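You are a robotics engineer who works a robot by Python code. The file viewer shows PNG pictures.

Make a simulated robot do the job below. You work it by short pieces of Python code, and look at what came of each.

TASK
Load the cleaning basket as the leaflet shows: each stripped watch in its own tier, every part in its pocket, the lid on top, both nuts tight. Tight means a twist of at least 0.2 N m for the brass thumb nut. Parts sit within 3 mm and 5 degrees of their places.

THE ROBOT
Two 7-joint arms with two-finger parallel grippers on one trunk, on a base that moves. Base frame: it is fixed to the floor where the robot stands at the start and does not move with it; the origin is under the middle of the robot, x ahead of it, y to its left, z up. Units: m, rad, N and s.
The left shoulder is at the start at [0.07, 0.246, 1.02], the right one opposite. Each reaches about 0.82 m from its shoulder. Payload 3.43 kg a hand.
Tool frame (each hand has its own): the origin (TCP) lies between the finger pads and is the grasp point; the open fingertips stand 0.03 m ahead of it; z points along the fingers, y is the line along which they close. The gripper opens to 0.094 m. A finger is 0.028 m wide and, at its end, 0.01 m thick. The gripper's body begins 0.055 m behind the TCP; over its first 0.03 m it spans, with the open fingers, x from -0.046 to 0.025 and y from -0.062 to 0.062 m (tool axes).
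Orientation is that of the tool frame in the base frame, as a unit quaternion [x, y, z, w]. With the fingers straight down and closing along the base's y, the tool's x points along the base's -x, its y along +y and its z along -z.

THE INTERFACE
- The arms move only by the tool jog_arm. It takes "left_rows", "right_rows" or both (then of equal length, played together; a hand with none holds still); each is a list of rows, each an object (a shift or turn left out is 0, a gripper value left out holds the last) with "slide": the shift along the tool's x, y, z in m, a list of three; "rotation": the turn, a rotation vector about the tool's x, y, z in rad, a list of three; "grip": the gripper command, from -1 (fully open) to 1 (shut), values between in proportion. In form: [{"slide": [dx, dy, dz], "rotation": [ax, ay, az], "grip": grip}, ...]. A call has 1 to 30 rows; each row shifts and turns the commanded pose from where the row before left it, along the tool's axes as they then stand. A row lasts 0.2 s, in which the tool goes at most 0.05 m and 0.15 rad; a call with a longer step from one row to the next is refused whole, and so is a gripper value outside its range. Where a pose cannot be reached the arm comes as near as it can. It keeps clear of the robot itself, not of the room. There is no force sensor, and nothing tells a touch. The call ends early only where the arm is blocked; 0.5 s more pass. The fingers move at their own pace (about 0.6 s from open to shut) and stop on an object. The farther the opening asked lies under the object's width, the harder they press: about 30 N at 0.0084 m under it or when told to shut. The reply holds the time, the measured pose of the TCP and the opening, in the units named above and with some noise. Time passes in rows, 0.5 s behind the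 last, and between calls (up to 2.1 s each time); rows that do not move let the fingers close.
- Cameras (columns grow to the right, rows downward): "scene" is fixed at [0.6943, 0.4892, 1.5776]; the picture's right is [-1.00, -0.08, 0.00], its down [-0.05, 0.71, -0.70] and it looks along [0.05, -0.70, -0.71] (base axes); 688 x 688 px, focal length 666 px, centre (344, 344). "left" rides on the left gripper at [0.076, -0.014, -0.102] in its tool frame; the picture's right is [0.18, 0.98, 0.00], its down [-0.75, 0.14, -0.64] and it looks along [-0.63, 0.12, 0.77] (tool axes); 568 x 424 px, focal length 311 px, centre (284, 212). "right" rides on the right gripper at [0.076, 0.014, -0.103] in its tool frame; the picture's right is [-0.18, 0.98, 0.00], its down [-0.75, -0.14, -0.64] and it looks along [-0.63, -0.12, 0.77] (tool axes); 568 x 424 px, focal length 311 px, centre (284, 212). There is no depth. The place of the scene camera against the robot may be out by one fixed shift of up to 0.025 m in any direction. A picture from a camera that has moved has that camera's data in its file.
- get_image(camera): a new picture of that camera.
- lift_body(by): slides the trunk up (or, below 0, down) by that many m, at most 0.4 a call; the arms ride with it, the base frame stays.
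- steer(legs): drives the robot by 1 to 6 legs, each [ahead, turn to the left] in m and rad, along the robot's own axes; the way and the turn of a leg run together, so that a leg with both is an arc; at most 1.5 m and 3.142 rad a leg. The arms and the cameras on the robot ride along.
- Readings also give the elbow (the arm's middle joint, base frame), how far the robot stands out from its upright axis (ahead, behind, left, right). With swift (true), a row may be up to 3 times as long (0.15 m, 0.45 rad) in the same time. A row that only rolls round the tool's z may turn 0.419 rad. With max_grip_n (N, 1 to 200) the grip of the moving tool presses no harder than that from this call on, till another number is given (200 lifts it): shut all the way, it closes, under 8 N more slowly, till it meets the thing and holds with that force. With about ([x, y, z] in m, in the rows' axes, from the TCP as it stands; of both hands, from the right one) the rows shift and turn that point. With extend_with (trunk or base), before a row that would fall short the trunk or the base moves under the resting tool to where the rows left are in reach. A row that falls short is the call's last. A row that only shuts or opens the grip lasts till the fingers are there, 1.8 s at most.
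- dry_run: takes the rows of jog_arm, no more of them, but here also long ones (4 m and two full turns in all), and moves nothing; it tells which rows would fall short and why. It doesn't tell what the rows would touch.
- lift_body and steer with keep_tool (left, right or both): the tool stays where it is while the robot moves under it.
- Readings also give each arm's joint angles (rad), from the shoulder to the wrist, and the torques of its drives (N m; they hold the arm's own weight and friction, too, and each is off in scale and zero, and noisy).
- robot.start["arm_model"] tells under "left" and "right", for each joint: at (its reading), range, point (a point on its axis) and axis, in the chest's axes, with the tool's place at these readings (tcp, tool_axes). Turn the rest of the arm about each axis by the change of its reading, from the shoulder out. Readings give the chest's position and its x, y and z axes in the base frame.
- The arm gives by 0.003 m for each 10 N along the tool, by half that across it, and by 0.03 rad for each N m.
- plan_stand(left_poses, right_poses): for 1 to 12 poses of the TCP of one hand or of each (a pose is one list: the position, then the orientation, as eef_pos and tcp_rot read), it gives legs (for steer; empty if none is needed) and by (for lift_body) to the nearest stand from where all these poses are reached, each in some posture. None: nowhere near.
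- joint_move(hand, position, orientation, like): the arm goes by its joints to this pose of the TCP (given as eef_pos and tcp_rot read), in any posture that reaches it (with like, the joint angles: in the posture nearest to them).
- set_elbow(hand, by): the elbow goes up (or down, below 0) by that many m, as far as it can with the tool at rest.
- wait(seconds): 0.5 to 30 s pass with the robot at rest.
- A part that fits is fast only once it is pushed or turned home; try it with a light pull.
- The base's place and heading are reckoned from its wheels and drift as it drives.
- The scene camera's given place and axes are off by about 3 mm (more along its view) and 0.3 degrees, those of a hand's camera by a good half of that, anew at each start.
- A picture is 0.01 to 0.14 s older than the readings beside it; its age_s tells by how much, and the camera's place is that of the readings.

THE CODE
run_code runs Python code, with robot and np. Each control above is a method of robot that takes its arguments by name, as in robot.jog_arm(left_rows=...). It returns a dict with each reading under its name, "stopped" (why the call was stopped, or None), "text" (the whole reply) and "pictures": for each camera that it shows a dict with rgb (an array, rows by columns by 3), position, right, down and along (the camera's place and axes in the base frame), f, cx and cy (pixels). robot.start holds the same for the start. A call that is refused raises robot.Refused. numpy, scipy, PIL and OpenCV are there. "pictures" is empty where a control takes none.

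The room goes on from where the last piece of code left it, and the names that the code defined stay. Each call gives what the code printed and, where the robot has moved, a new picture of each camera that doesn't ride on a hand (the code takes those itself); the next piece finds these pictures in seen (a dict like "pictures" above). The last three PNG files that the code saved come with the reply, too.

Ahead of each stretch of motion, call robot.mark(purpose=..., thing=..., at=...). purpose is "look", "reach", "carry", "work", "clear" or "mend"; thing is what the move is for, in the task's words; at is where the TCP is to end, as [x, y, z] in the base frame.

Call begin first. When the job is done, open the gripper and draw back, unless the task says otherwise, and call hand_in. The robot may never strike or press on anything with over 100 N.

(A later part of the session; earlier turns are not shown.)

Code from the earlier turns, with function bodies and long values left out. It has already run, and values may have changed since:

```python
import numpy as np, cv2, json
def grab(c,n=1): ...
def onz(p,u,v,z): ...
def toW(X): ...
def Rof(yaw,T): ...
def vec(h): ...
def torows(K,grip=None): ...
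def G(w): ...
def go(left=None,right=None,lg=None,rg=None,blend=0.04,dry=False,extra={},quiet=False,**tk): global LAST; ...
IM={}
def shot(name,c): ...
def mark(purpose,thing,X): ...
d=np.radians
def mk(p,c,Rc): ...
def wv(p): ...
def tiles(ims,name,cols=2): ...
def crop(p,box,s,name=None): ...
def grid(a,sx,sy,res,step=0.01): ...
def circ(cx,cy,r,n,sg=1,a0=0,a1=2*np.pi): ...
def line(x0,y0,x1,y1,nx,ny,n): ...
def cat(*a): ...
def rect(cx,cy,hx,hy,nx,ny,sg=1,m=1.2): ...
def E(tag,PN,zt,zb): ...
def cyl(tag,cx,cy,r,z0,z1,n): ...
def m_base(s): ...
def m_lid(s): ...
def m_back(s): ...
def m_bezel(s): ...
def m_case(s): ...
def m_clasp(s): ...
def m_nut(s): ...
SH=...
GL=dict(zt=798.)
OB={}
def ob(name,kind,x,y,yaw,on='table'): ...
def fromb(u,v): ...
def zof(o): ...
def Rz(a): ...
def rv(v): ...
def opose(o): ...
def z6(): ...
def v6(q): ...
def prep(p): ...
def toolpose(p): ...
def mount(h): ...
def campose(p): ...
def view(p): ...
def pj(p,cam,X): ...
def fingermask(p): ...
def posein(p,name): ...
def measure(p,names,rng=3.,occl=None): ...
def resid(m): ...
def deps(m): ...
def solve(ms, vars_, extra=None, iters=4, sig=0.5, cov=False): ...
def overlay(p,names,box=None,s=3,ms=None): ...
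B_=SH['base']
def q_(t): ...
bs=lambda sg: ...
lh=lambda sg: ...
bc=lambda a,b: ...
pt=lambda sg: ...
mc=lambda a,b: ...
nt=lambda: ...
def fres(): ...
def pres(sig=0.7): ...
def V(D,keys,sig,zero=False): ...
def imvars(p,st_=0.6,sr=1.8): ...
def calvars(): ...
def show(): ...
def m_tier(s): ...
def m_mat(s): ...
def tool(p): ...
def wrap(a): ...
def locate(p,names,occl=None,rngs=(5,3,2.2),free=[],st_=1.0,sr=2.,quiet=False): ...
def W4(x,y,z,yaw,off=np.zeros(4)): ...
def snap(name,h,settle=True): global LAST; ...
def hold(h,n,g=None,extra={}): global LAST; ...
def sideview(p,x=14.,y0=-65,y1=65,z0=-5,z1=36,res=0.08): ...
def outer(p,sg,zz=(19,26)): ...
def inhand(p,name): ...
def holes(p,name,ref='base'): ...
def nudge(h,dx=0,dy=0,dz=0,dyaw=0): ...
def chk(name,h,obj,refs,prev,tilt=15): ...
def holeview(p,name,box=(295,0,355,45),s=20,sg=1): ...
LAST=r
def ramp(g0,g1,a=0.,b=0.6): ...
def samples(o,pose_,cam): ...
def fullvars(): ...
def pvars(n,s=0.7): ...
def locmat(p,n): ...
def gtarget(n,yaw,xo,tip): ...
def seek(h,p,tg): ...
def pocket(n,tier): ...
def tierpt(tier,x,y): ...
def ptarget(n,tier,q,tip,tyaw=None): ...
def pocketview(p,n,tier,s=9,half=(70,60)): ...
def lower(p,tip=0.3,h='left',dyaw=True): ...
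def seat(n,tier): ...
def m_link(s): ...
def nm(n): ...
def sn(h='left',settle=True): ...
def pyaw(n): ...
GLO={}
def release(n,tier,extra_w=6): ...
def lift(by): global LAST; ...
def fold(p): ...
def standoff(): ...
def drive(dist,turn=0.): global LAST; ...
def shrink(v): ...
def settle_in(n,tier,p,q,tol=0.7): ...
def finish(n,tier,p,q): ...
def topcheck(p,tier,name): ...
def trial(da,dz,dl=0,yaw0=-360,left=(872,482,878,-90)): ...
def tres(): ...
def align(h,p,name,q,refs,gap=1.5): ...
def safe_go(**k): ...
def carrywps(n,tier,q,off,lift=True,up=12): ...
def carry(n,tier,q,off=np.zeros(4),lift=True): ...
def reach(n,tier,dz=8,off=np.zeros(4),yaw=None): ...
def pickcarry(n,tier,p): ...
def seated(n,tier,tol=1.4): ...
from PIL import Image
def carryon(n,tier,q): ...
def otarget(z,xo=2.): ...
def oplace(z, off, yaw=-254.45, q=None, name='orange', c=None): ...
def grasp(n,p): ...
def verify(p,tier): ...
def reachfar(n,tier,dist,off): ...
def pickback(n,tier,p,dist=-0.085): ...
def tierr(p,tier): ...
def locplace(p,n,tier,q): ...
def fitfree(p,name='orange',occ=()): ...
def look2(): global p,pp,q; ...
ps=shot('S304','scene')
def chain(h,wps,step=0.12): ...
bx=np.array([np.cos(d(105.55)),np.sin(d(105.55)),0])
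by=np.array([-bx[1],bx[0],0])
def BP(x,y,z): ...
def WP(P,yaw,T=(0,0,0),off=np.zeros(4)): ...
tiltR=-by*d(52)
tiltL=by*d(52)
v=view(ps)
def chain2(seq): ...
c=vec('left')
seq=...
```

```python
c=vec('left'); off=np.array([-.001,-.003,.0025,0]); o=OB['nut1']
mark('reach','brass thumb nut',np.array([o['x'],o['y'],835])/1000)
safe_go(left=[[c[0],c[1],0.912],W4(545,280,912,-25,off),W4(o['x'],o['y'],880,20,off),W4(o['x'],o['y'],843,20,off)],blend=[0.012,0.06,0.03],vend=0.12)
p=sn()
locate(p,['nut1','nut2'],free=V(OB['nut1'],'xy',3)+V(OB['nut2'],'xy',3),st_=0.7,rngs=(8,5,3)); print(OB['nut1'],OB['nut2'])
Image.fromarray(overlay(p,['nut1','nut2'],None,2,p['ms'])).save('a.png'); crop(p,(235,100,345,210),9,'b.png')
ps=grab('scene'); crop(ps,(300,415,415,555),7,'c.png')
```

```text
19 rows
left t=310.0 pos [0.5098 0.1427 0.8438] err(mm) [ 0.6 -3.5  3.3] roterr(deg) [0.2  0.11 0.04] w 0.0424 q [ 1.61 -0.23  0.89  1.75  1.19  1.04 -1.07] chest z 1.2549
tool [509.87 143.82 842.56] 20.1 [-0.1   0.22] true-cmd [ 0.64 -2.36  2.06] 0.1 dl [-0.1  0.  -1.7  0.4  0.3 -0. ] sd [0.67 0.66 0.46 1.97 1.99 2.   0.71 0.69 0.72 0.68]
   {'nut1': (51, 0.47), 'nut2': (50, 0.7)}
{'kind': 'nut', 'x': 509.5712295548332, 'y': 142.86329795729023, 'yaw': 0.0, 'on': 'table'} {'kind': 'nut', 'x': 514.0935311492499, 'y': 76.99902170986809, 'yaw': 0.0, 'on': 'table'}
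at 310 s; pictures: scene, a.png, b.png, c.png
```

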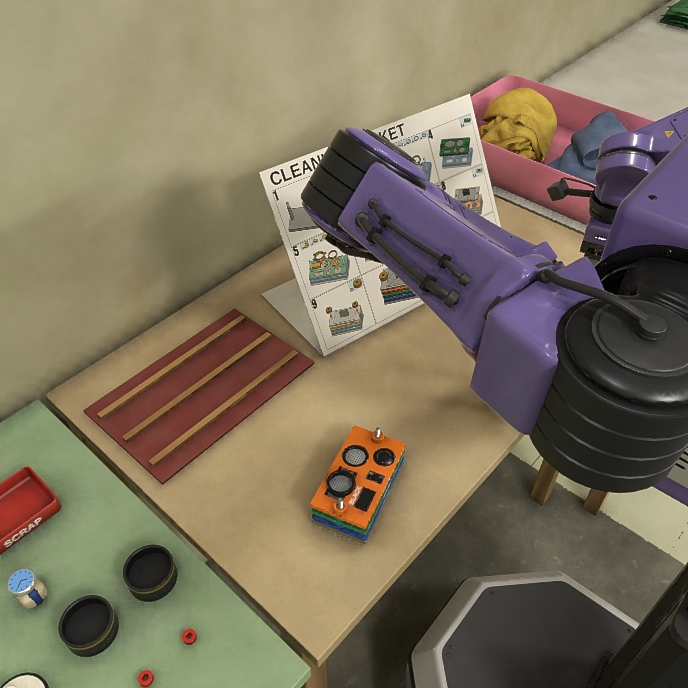

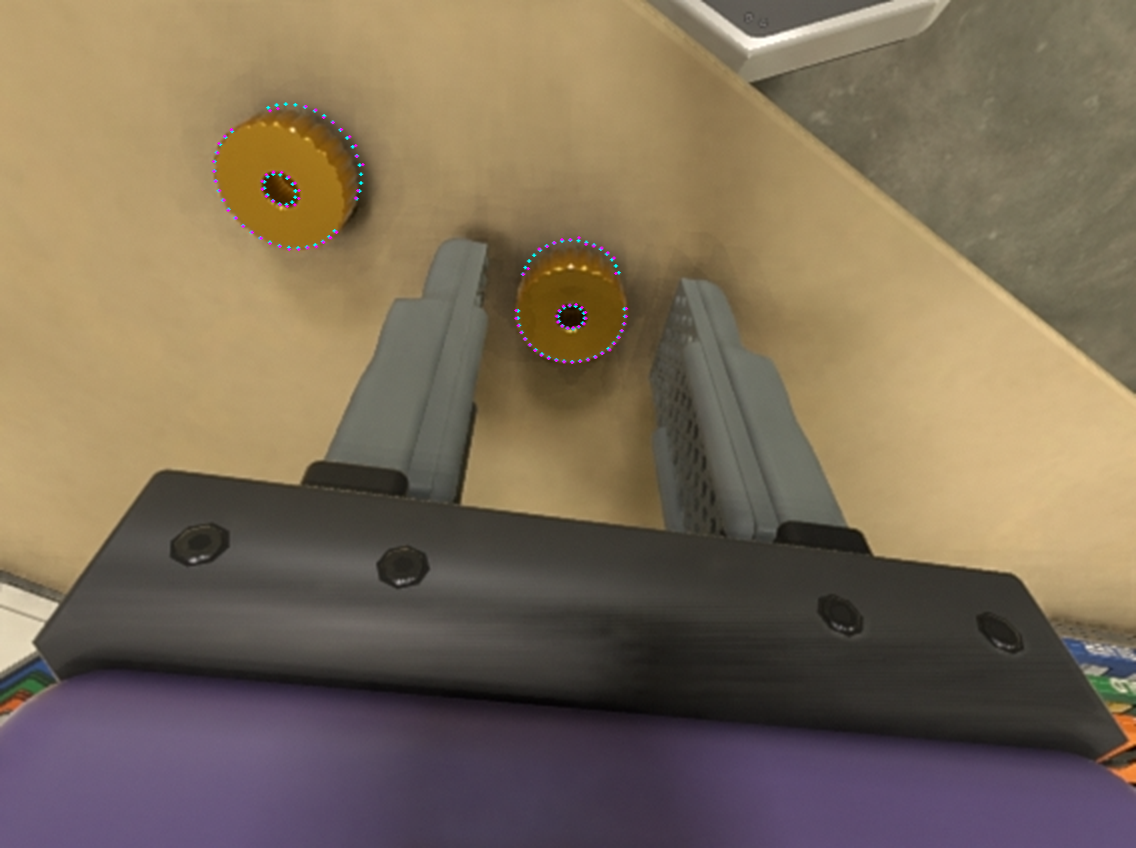

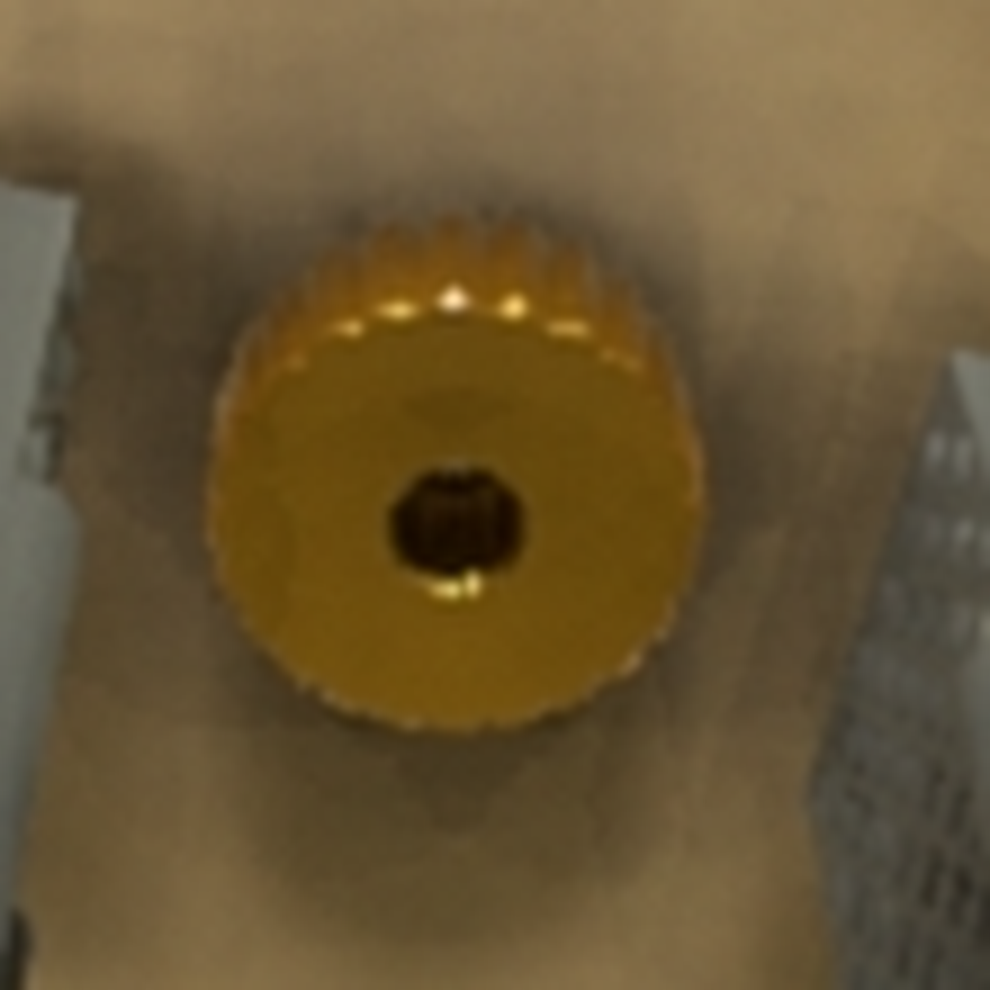

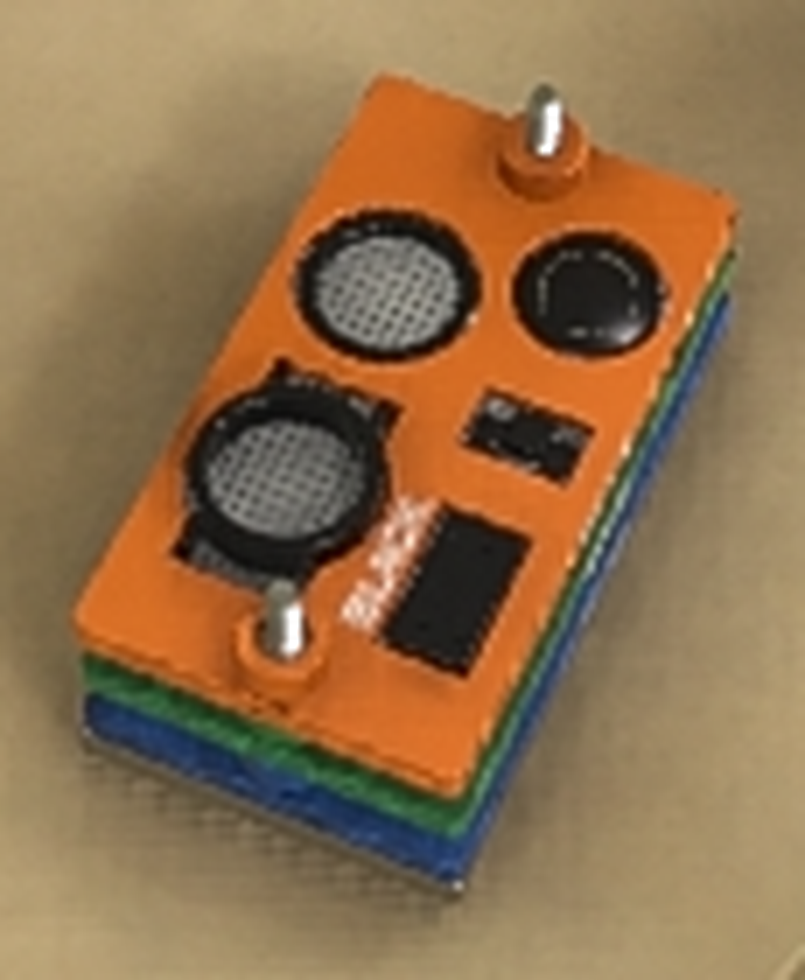

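```python
S=SH['nut']; p['dl']=z6()
for rng in (5,3,2.2):
    ms=measure(p,['nut1','nut2'],rng); sd=solve(ms,V(OB['nut1'],'xy',3)+V(OB['nut2'],'xy',3)+V(S,['r','ri'],1)+V(S,['h','b'],3),iters=3,sig=0.8)
print(S,OB['nut1'],OB['nut2'],sd.round(2),[round(float(np.median(np.abs(resid(m)))),2) for m in ms]); print(tool(p))
tiles([overlay(p,['nut1'],(245,110,325,190),10,ms),overlay(p,['nut2'],(100,45,190,130),9,ms)],'a.png')
crop(IM['S222'],(480,365,530,415),16,'b.png'); 
s_=[k for k in IM if k.startswith('S')]; print(s_)
crop(IM['S0'],(470,330,570,430),9,'c.png')
```

```text
{'r': 12.867792414500684, 'ri': 3.4753150783967937, 'h': 14.91209644428567, 'b': 0.9147057904881754} {'kind': 'nut', 'x': 510.2865045207755, 'y': 143.19644932367436, 'yaw': 0.0, 'on': 'table'} {'kind': 'nut', 'x': 514.8069609906144, 'y': 76.80380872111692, 'yaw': 0.0, 'on': 'table'} [0.87 0.55 0.93 0.38 0.2  0.1  1.75 1.96] [0.21, 0.27]
(array([510.0133, 143.7968, 844.2282]), np.float64(20.09978332403793), array([-0.086 ,  0.1965]))
['S0', 'S207', 'S216', 'S222', 'S304']
at 310 s; pictures: a.png, b.png, c.png
```

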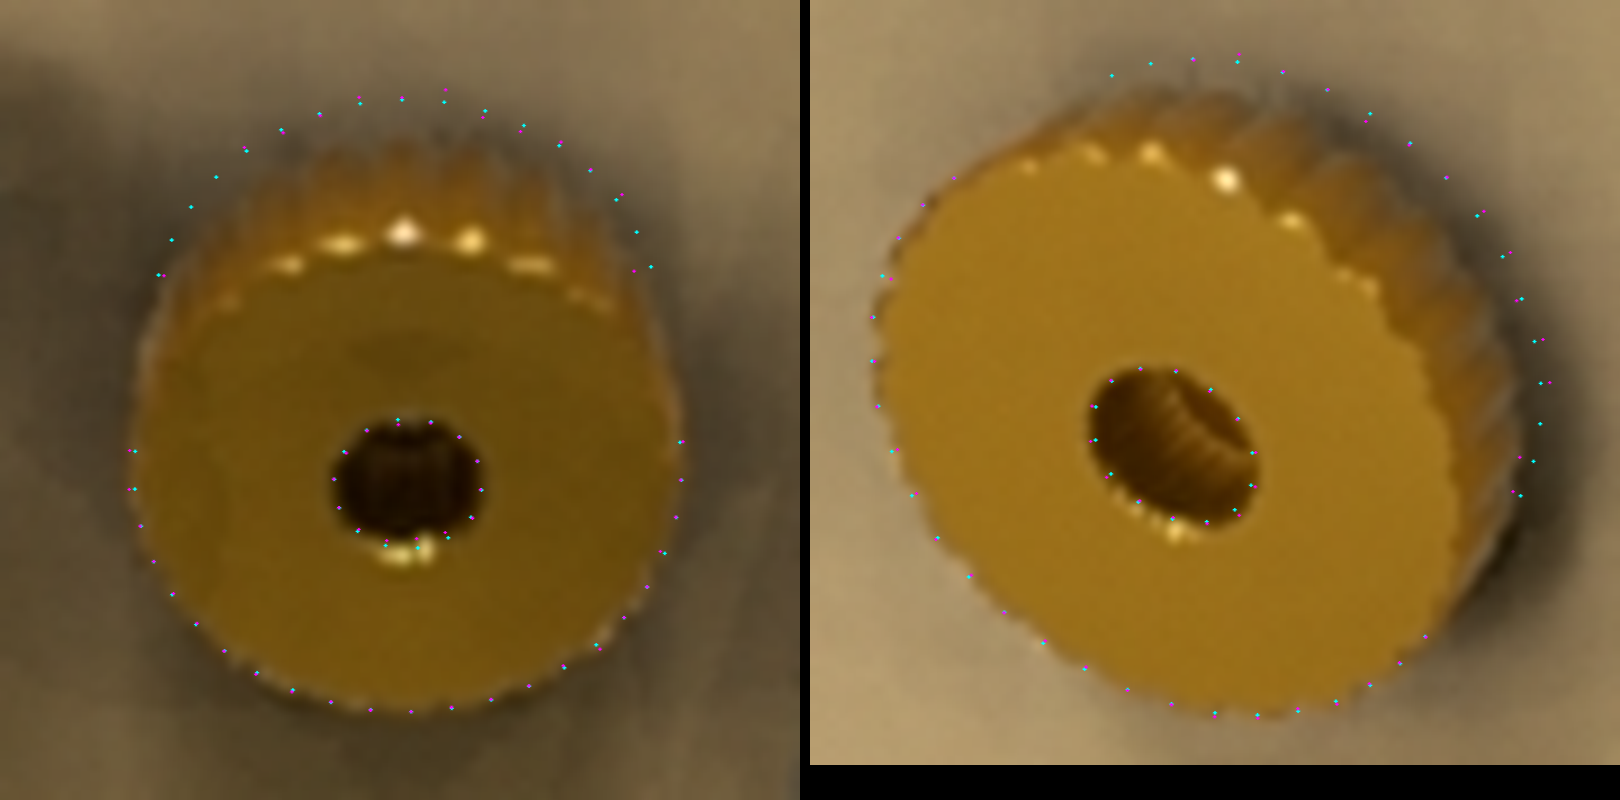

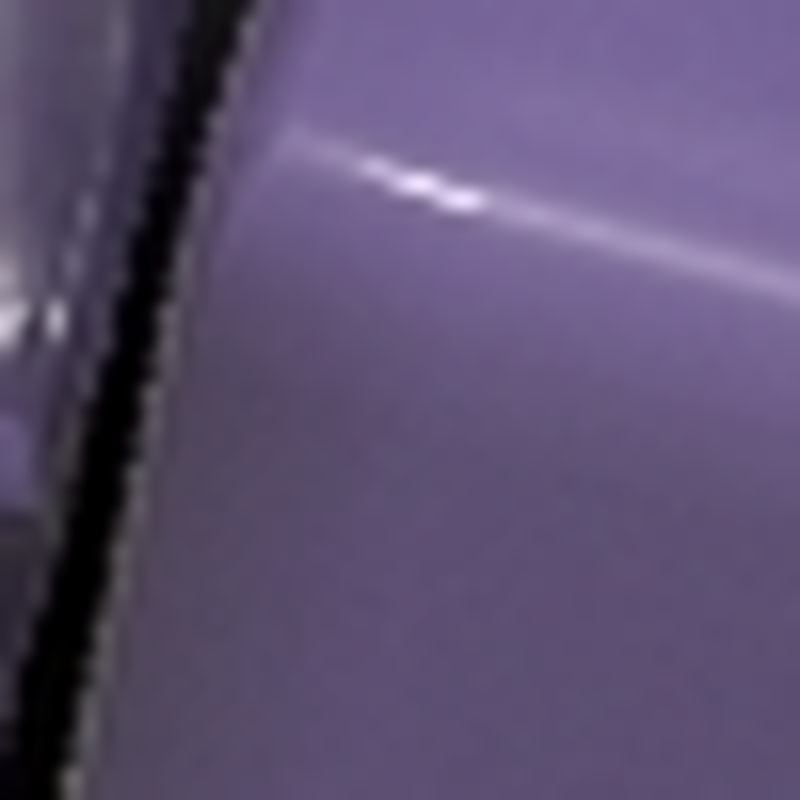

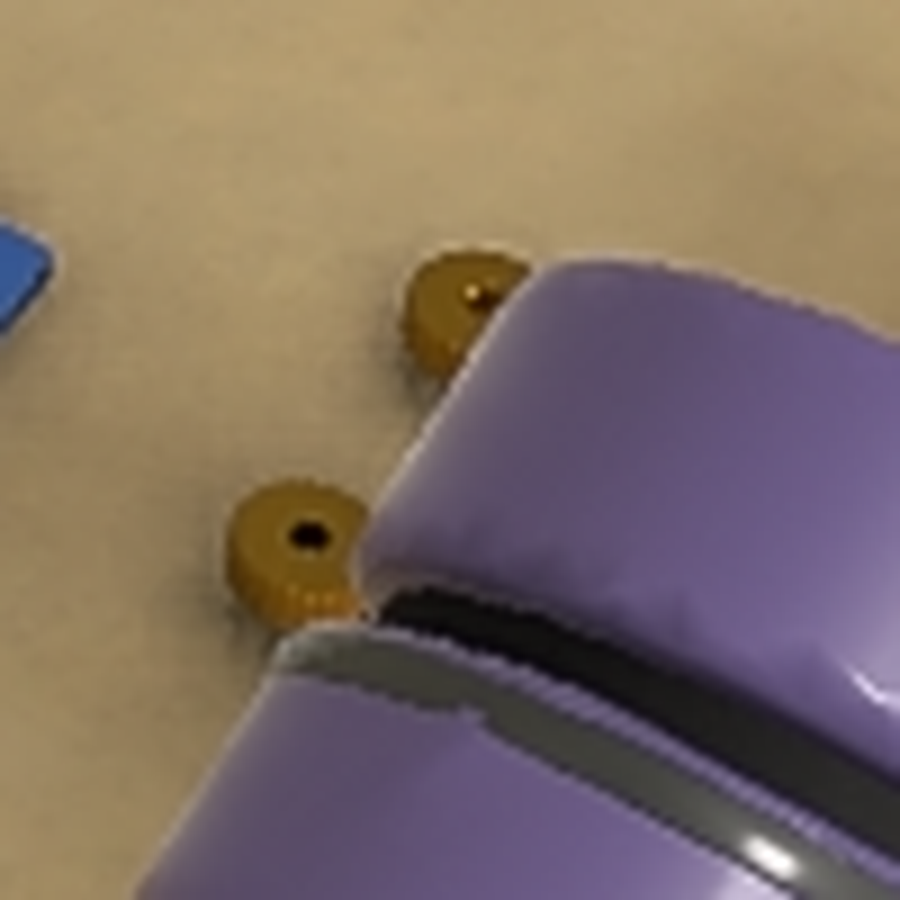

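```python
S.update(r=12.9,h=14.6,b=5.3,ri=3.45)
locate(p,['nut1','nut2'],free=V(OB['nut1'],'xy',3)+V(OB['nut2'],'xy',3),st_=0.5,rngs=(3,2.2)); o=OB['nut1']; print(o)
go(left=[seek('left',p,np.array([o['x'],o['y'],835.8,20.]))],acc=0.08)
hold('left',1,1.,dict(max_grip_n=20))
p=sn(settle=False)
locate(p,['nut2'],st_=0.7,rngs=(5,3),quiet=True)
qn=inhand(p,'nut1'); t,R=toolpose(p); o['x']-=qn['y']*R[0,1]; o['y']-=qn['y']*R[1,1]
locate(p,['nut1','nut2'],free=V(o,'xy',2),st_=0.7,rngs=(4,3,2.2)); qn=inhand(p,'nut1'); print(qn)
Image.fromarray(overlay(p,['nut1'],(235,110,345,210),9,p['ms'])).save('a.png')
c=vec('left')
for y0,y1 in ((125,-190),(-60,-370),(200,-100),(300,-10)):
    print(y0,y1)
    try: chain2([('left',[c[0],c[1],.9]),('left',W4(620,340,915,20+(y0-20)*.5)),('left',W4(740,540,915,20+(y0-20)*.9)),('left',WP(BP(59,0,915),y0)),('left',WP(BP(59,0,893),y0)),('left',WP(BP(59,0,890),y1))])
    except Exception as e: print(e)
```

```text
tool [510.01 143.8  844.17] 20.1 [-0.09  0.2 ] true-cmd [ 0.78 -2.38  3.67] 0.1 dl [-0.  -0.  -0.1  0.   0.  -0. ] sd [0.49 0.49 0.39 1.97 1.99 2.   0.54 0.52 0.56 0.51]
   {'nut1': (54, 0.18), 'nut2': (54, 0.26)}
{'kind': 'nut', 'x': 510.3916468920023, 'y': 143.23776656403172, 'yaw': 0.0, 'on': 'table'}
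3 rows
left t=311.4 pos [0.5102 0.1411 0.8346] err(mm) [ 0.6 -4.5  2.5] roterr(deg) [0.2  0.11 0.14] w 0.0424 q [ 1.59 -0.24  0.88  1.73  1.19  1.03 -1.07] chest z 1.2549
left t=312.5 pos [0.5104 0.1414 0.8342] err(mm) [ 0.8 -4.2  2.1] roterr(deg) [0.2  0.11 0.01] w 0.0247 q [ 1.59 -0.24  0.87  1.73  1.19  1.03 -1.07] chest z 1.2549
tool [511.53 142.57 835.55] 20.07 [-0.11  0.22] true-cmd [ 1.91 -3.05  3.41] 0.17 dl [ 0.8  0.   0.8 -0.5 -0.2  0.4] sd [0.28 0.14 0.42 1.96 1.99 1.97 0.22 0.29]
   {'nut1': (38, 0.29), 'nut2': (54, 0.32)}
{'x': np.float64(1.0480885976808871), 'y': np.float64(-0.020331046651644025), 'z': np.float64(35.11936848572368), 'yaw': 159.933592126587, 'rx': 0.0, 'ry': 0.0}
125 -190
7 [0, 1, 2, 3, 4, 5, 5] every row is in reach
-60 -370
7 [0, 1, 2, 3, 4, 5, 5] left hand would fall short: row 3, 4, 7 (row 3: joint 7 at its end (1 is at the shoulder); short by 0.103 m and 0.244 rad; another posture of the arm reaches the last pose; with extend_with the robot looks for a place from which the rows are in reach)
200 -100
7 [0, 1, 2, 3, 4, 5, 5] every row is in reach
300 -10
7 [0, 1, 2, 3, 4, 5, 5] every row is in reach
at 313 s; pictures: scene, a.png
```

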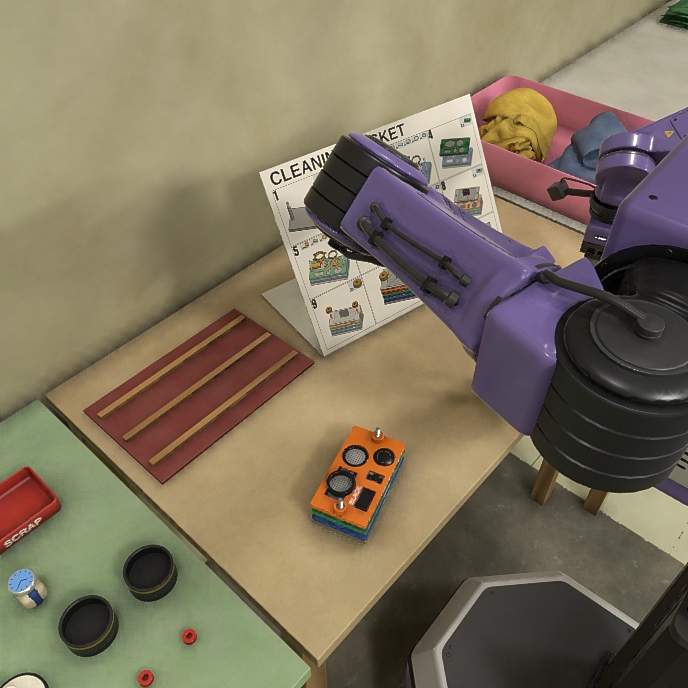

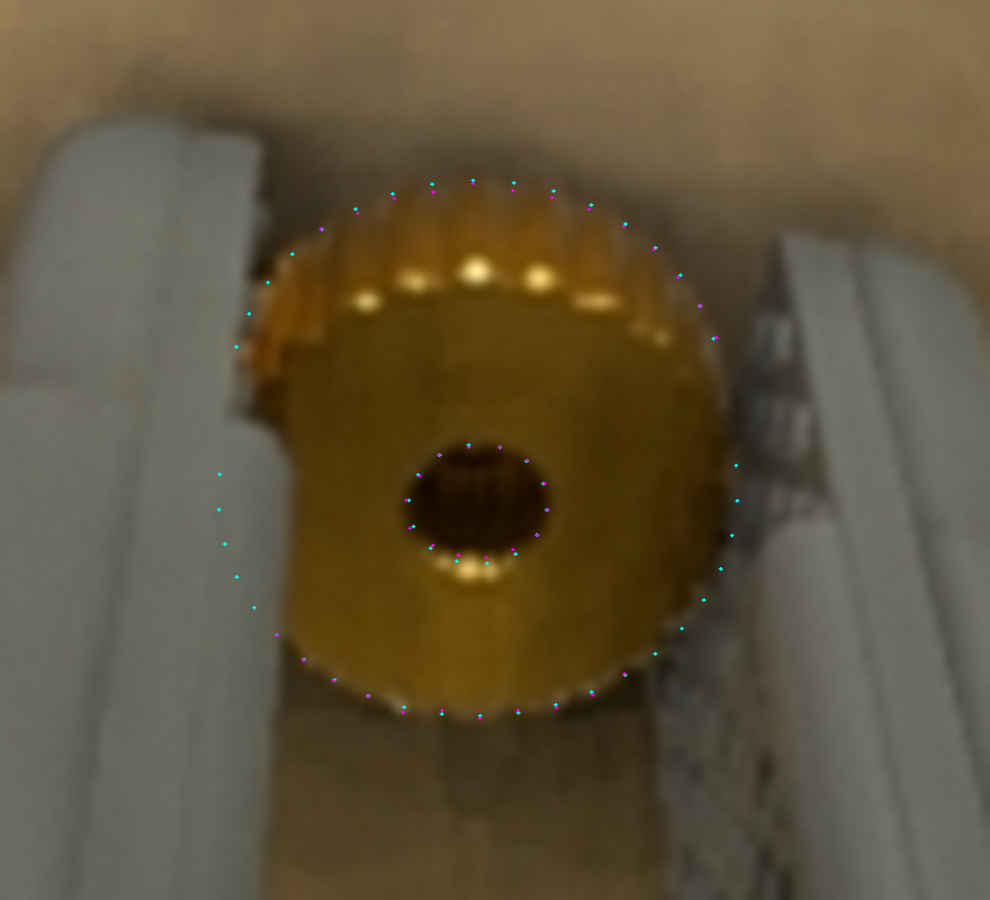

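```python
GLO['qn']=dict(qn); OB['nut1']['on']='hand'
c=vec('left'); mark('carry','brass thumb nut',BP(58.9,0,893)/1000)
safe_go(left=[[c[0],c[1],0.89],W4(630,330,922,60),W4(735,535,922,110)],blend=[0.025,0.08])
print(toW(LAST['left_elbow']))
p=sn(settle=False); Image.fromarray(p['rgb']).resize((1136,848),Image.BICUBIC).save('a.png')
pr_=sn('right',False); locate(pr_,['lid'],free=V(OB['lid'],'xy',3)+V(OB['lid'],['yaw'],1),st_=1.,rngs=(8,5,3,2.2)); print(OB['lid'])
Image.fromarray(overlay(pr_,['lid'],(180,0,400,180),5,pr_['ms'])).save('b.png')
```

```text
16 rows
left t=316.3 pos [0.7341 0.5327 0.9243] err(mm) [-0.9 -2.3  2.3] roterr(deg) [ 0.4   0.12 -0.07] w 0.0247 q [ 1.94  0.88  0.68  1.75  1.42  1.12 -0.81] chest z 1.2549
[0.5045 0.689  1.3074]
tool [ 516.25 -126.31  881.35] -165.94 [0.11 0.16] true-cmd [-1.18 -2.8   1.35] 0.11 dl [-0.2  0.1  0.4 -0.4  0.3  0.1] sd [0.95 0.95 0.48 1.94 1.91 1.99 0.97 0.97 0.22]
   {'lid': (87, 0.24)}
{'kind': 'lid', 'x': 565.263990770369, 'y': -126.6371380986605, 'yaw': 13.56324927086606, 'on': 'table'}
at 316 s; pictures: scene, a.png, b.png
```

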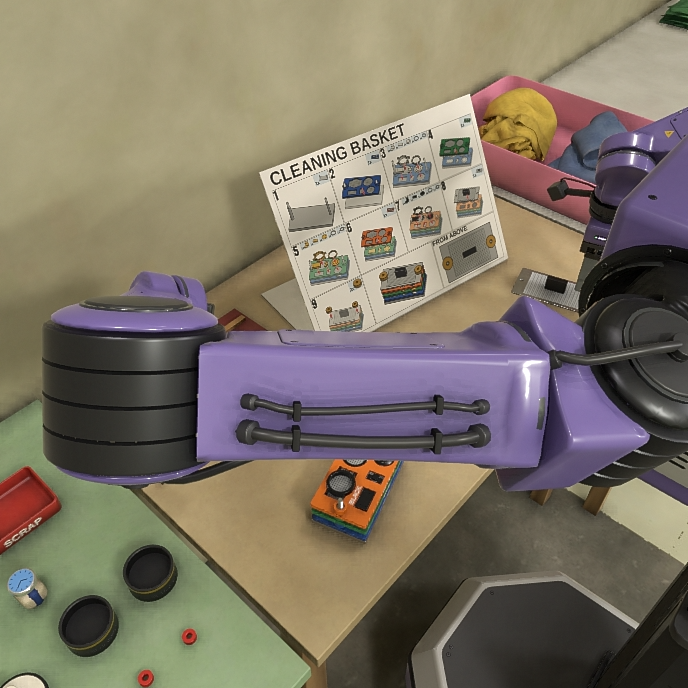

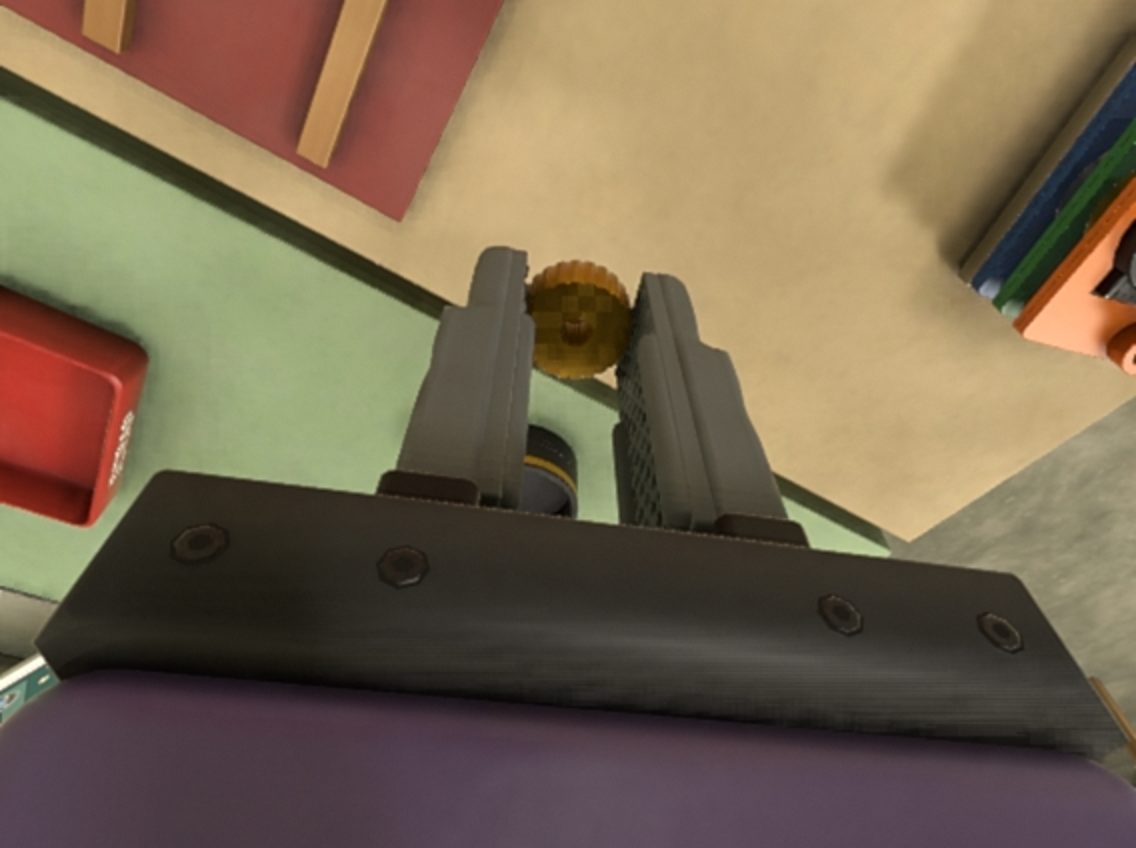

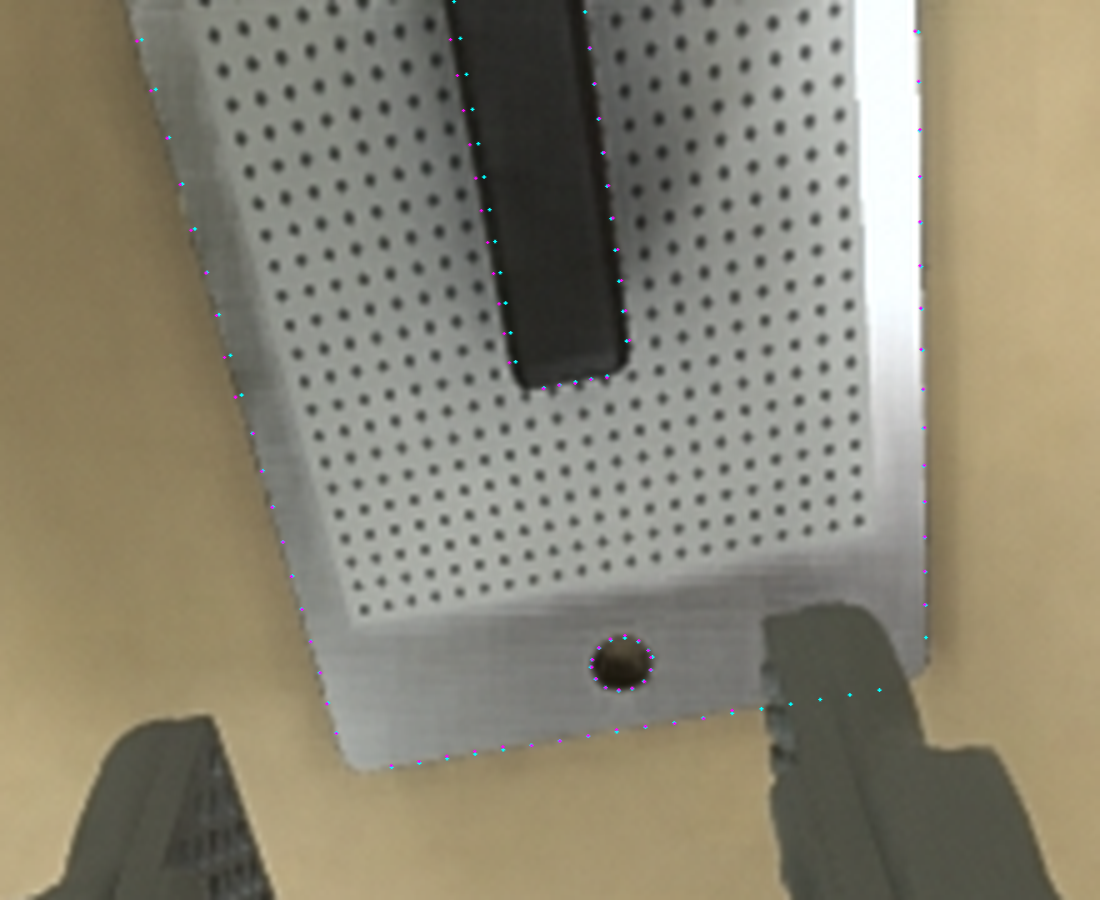

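```python
o=OB['lid']; a=d(o['yaw']); tg=np.array([o['x']+4*np.cos(a),o['y']+4*np.sin(a),839.5,o['yaw']-180]); off=np.array([-.0003,-.0028,.0013,.002])
mark('reach','lid',tg[:3]/1000)
safe_go(right=[W4(tg[0],tg[1],872,tg[3],off),W4(*tg,off)],rg=ramp(G(0.05),G(0.026),0.0,0.5),blend=0.02,vend=0.12)
p=sn('right'); locate(p,['lid'],free=V(o,'xy',2)+V(o,['yaw'],1),st_=1.,rngs=(6,4,2.2)); print(o, inhand(p,'lid'))
Image.fromarray(overlay(p,['lid'],(130,0,430,290),3,p['ms'])).save('a.png')
```

```text
7 rows
right t=318.1 pos [ 0.5658 -0.1282  0.8377] err(mm) [-3.6 -5.3 -0.5] roterr(deg) [ 0.1   0.05 -0.04] w 0.026 q [1.32 1.48 1.07 2.13 0.79 1.13 0.26] chest z 1.2549
tool [ 567.5  -127.64  837.75] -166.6 [-0.06  0.21] true-cmd [-1.96 -4.74 -0.45] -0.05 dl [-0.   0.1  0.4  0.7  0.3 -0.1] sd [0.89 0.89 0.2  1.87 1.8  1.99 0.9  0.9  0.16]
   {'lid': (95, 0.29)}
{'kind': 'lid', 'x': 565.3166130543912, 'y': -127.0708045298568, 'yaw': 13.893414018230974, 'on': 'table'} {'x': np.float64(-1.979057025966928), 'y': np.float64(-0.9215189245714732), 'z': np.float64(37.32857300866011), 'yaw': 0.49790783902023683, 'rx': 0.0, 'ry': 0.0}
at 319 s; pictures: scene, a.png
```

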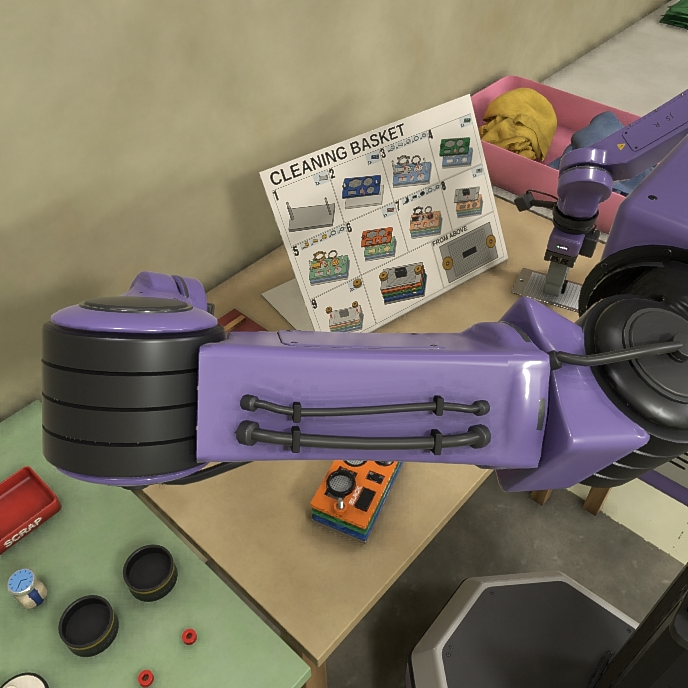

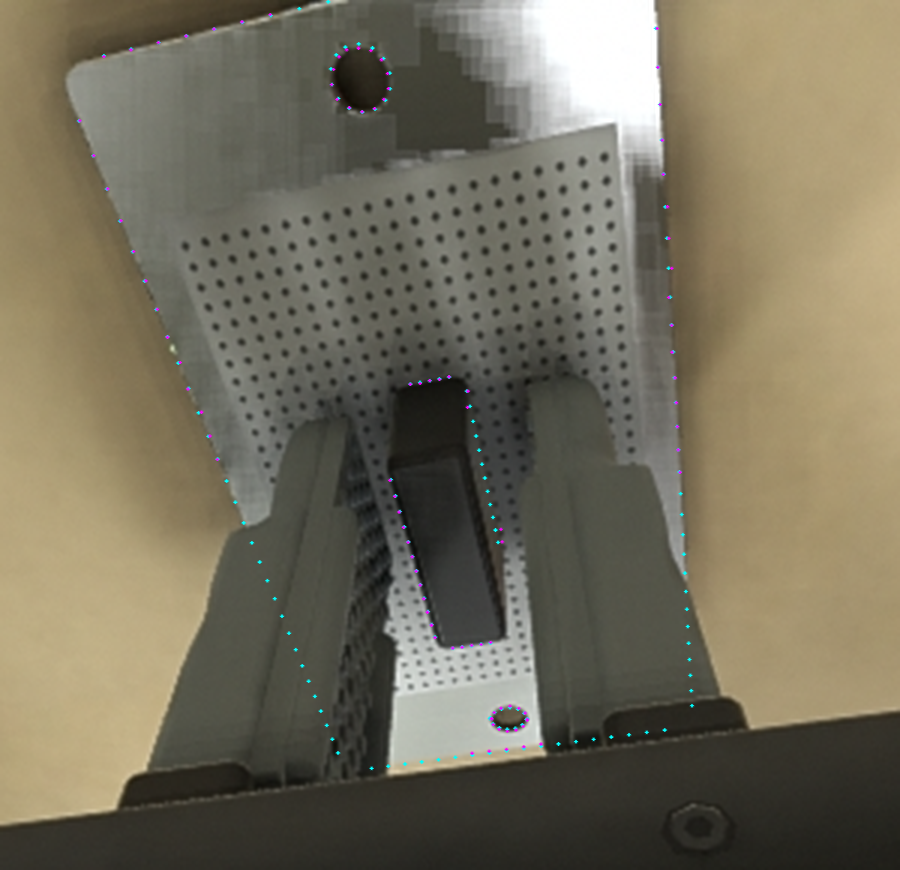

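```python
hold('right',1,1.,dict(max_grip_n=20))
p=sn('right',False); o=OB['lid']; locate(p,['lid'],free=V(o,'xy',2)+V(o,['yaw'],1),st_=1.,rngs=(6,4,2.2)); ql=inhand(p,'lid'); print(o,ql)
assert abs(LAST['right_width']*1000-10.7)<2.5
OB['lid0']=dict(o); o['on']='hand'
c=vec('right'); off=np.array([-.0005,-.003,.0005,.002]); zh=GL['zt']+B_['h']+ql['z']+6; yl=-74.45-ql['yaw']
mark('carry','lid',oplace(GL['zt']+54.2+ql['z'],np.zeros(4),yl,ql)[:3])
wps=[[c[0],c[1],0.882],W4(612,0,888,-150,off),W4(590,250,zh+11,-98,off),oplace(zh+10,off,yl,ql),oplace(zh,off,yl,ql)]
safe_go(right=wps,blend=[0.025,0.08,0.06,0.008],vend=0.1)
def chkl(q):
    p=sn('right'); p['held']={'lid':dict(q)}; q=p['held']['lid']
    locate(p,['lid'],free=V(q,'xyz',1.)+V(q,['yaw'],.7)+V(q,['rx','ry'],10)); print({k:round(float(v),2) for k,v in q.items()})
    print(holes(p,'lid')); print(np.round(LAST['right_joint torques'],2))
    tiles([holeview(p,'lid',(225,0,277,52),15,1),holeview(p,'lid',(280,220,320,260),19,-1)],'b.png'); return p,q
p,ql=chkl(ql)
Image.fromarray(overlay(p,['lid','orange','nut2'],None,2,p['ms'])).save('a.png')
```

```text
right t=319.6 pos [ 0.5686 -0.1277  0.8373] err(mm) [-0.9 -4.8 -0.9] roterr(deg) [ 0.1   0.05 -0.04] w 0.0115 q [1.32 1.48 1.07 2.12 0.79 1.13 0.26] chest z 1.2549
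tool [ 568.55 -127.36  837.64] -166.59 [-0.04  0.15] true-cmd [-0.9  -4.46 -0.56] -0.04 dl [-0.3  0.2  0.5  0.1  0.   0.1] sd [0.89 0.89 0.28 1.99 1.97 1.99 0.9  0.9  0.15]
   {'lid': (69, 0.19)}
{'kind': 'lid', 'x': 566.4823895117161, 'y': -127.96787746066168, 'yaw': 13.472576513211383, 'on': 'table'} {'x': np.float64(-2.146405860836296), 'y': np.float64(0.21491067445976356), 'z': np.float64(37.212297590069426), 'yaw': 0.06066888745204196, 'rx': 0.0, 'ry': 0.0}
20 rows
right t=324.1 pos [0.5661 0.4172 0.9108] err(mm) [-2.3 -1.1 -0.5] roterr(deg) [-0.08 -0.22 -0.12] w 0.0115 q [ 1.4  -0.29  1.25  1.36  1.01  1.52 -0.58] chest z 1.2553
tool [566.38 417.09 910.83] -74.71 [ 0.16 -0.06] true-cmd [-2.03 -1.27 -0.51] -0.09 dl [ 0.  0.  0.  0. -0. -0.] sd [1.   1.   1.   2.   2.   2.   0.11 0.15 0.35 0.16 8.92 7.93]
   {'lid': (69, 0.2)}
{'x': -1.98, 'y': 0.28, 'z': 36.91, 'yaw': -0.01, 'rx': -1.18, 'ry': -3.31}
[[-1.1448  1.9425  5.0023]
 [-1.687   1.7945  5.5908]]
[19.39 -1.73  5.54 -0.12  0.04 -0.01  0.08]
at 325 s; pictures: scene, b.png, a.png
```

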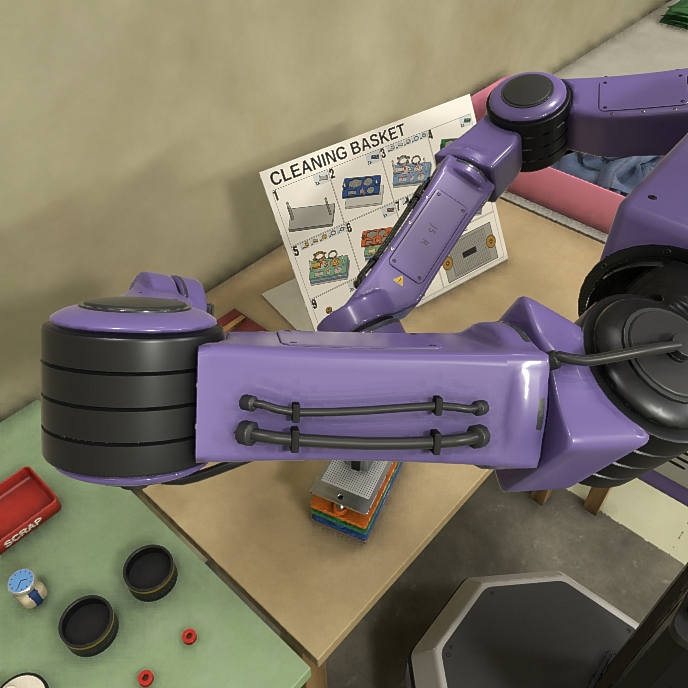

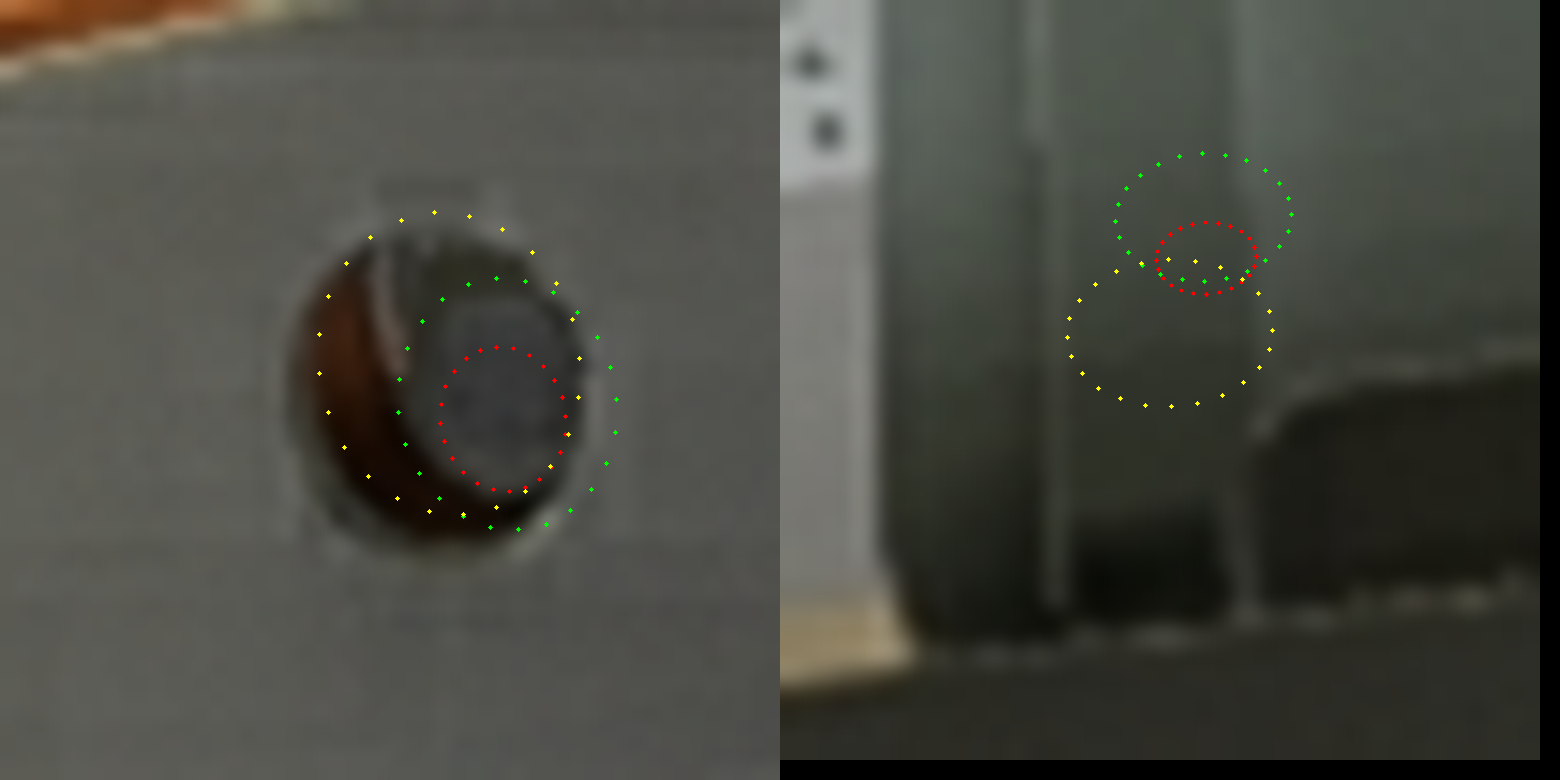

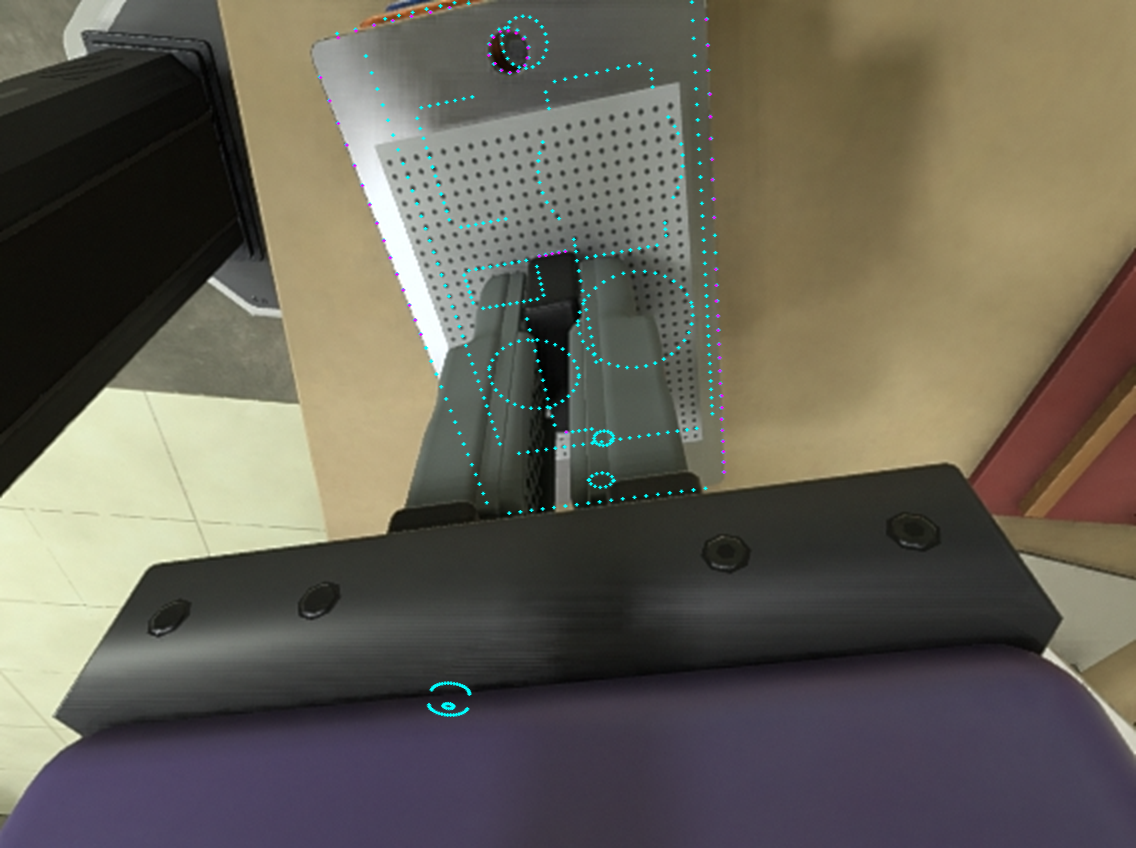

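```python
go(right=[nudge('right',1.45,-1.2,-3.4,0.25)],acc=0.05)
p,ql=chkl(ql)
ps=shot('S326','scene'); prep(ps); t,R=posein(p,'lid')
OB['tmp']=dict(kind='lid',x=t[0],y=t[1],yaw=float(np.degrees(np.arctan2(R[1,0],R[0,0]))),on='stack',dz=t[2]-GL['zt'])
Image.fromarray(overlay(ps,['tmp','orange'],(300,455,410,550),9)).save('a.png'); del OB['tmp']
```

```text
3 rows
right t=325.3 pos [0.5684 0.4145 0.9098] err(mm) [-1.4 -2.7  1.9] roterr(deg) [-0.04 -0.11 -0.05] w 0.0115 q [ 1.4  -0.29  1.25  1.36  1.02  1.52 -0.59] chest z 1.2553
tool [568.35 414.66 909.64] -74.27 [ 0.11 -0.04] true-cmd [-1.51 -2.49  1.7 ] 0.1 dl [-0.  0.  0.  0.  0.  0.] sd [1.   1.   1.   2.   2.   2.   0.11 0.15 0.35 0.16 9.05 7.73]
   {'lid': (70, 0.19)}
{'x': -1.96, 'y': 0.28, 'z': 36.76, 'yaw': -0.03, 'rx': -1.27, 'ry': -6.19}
[[ 0.3819 -0.5631  3.8199]
 [ 0.6783 -0.4769  4.6932]]
[19.02 -2.65  5.56 -0.04  0.05 -0.03  0.07]
at 326 s; pictures: scene, b.png, a.png
```

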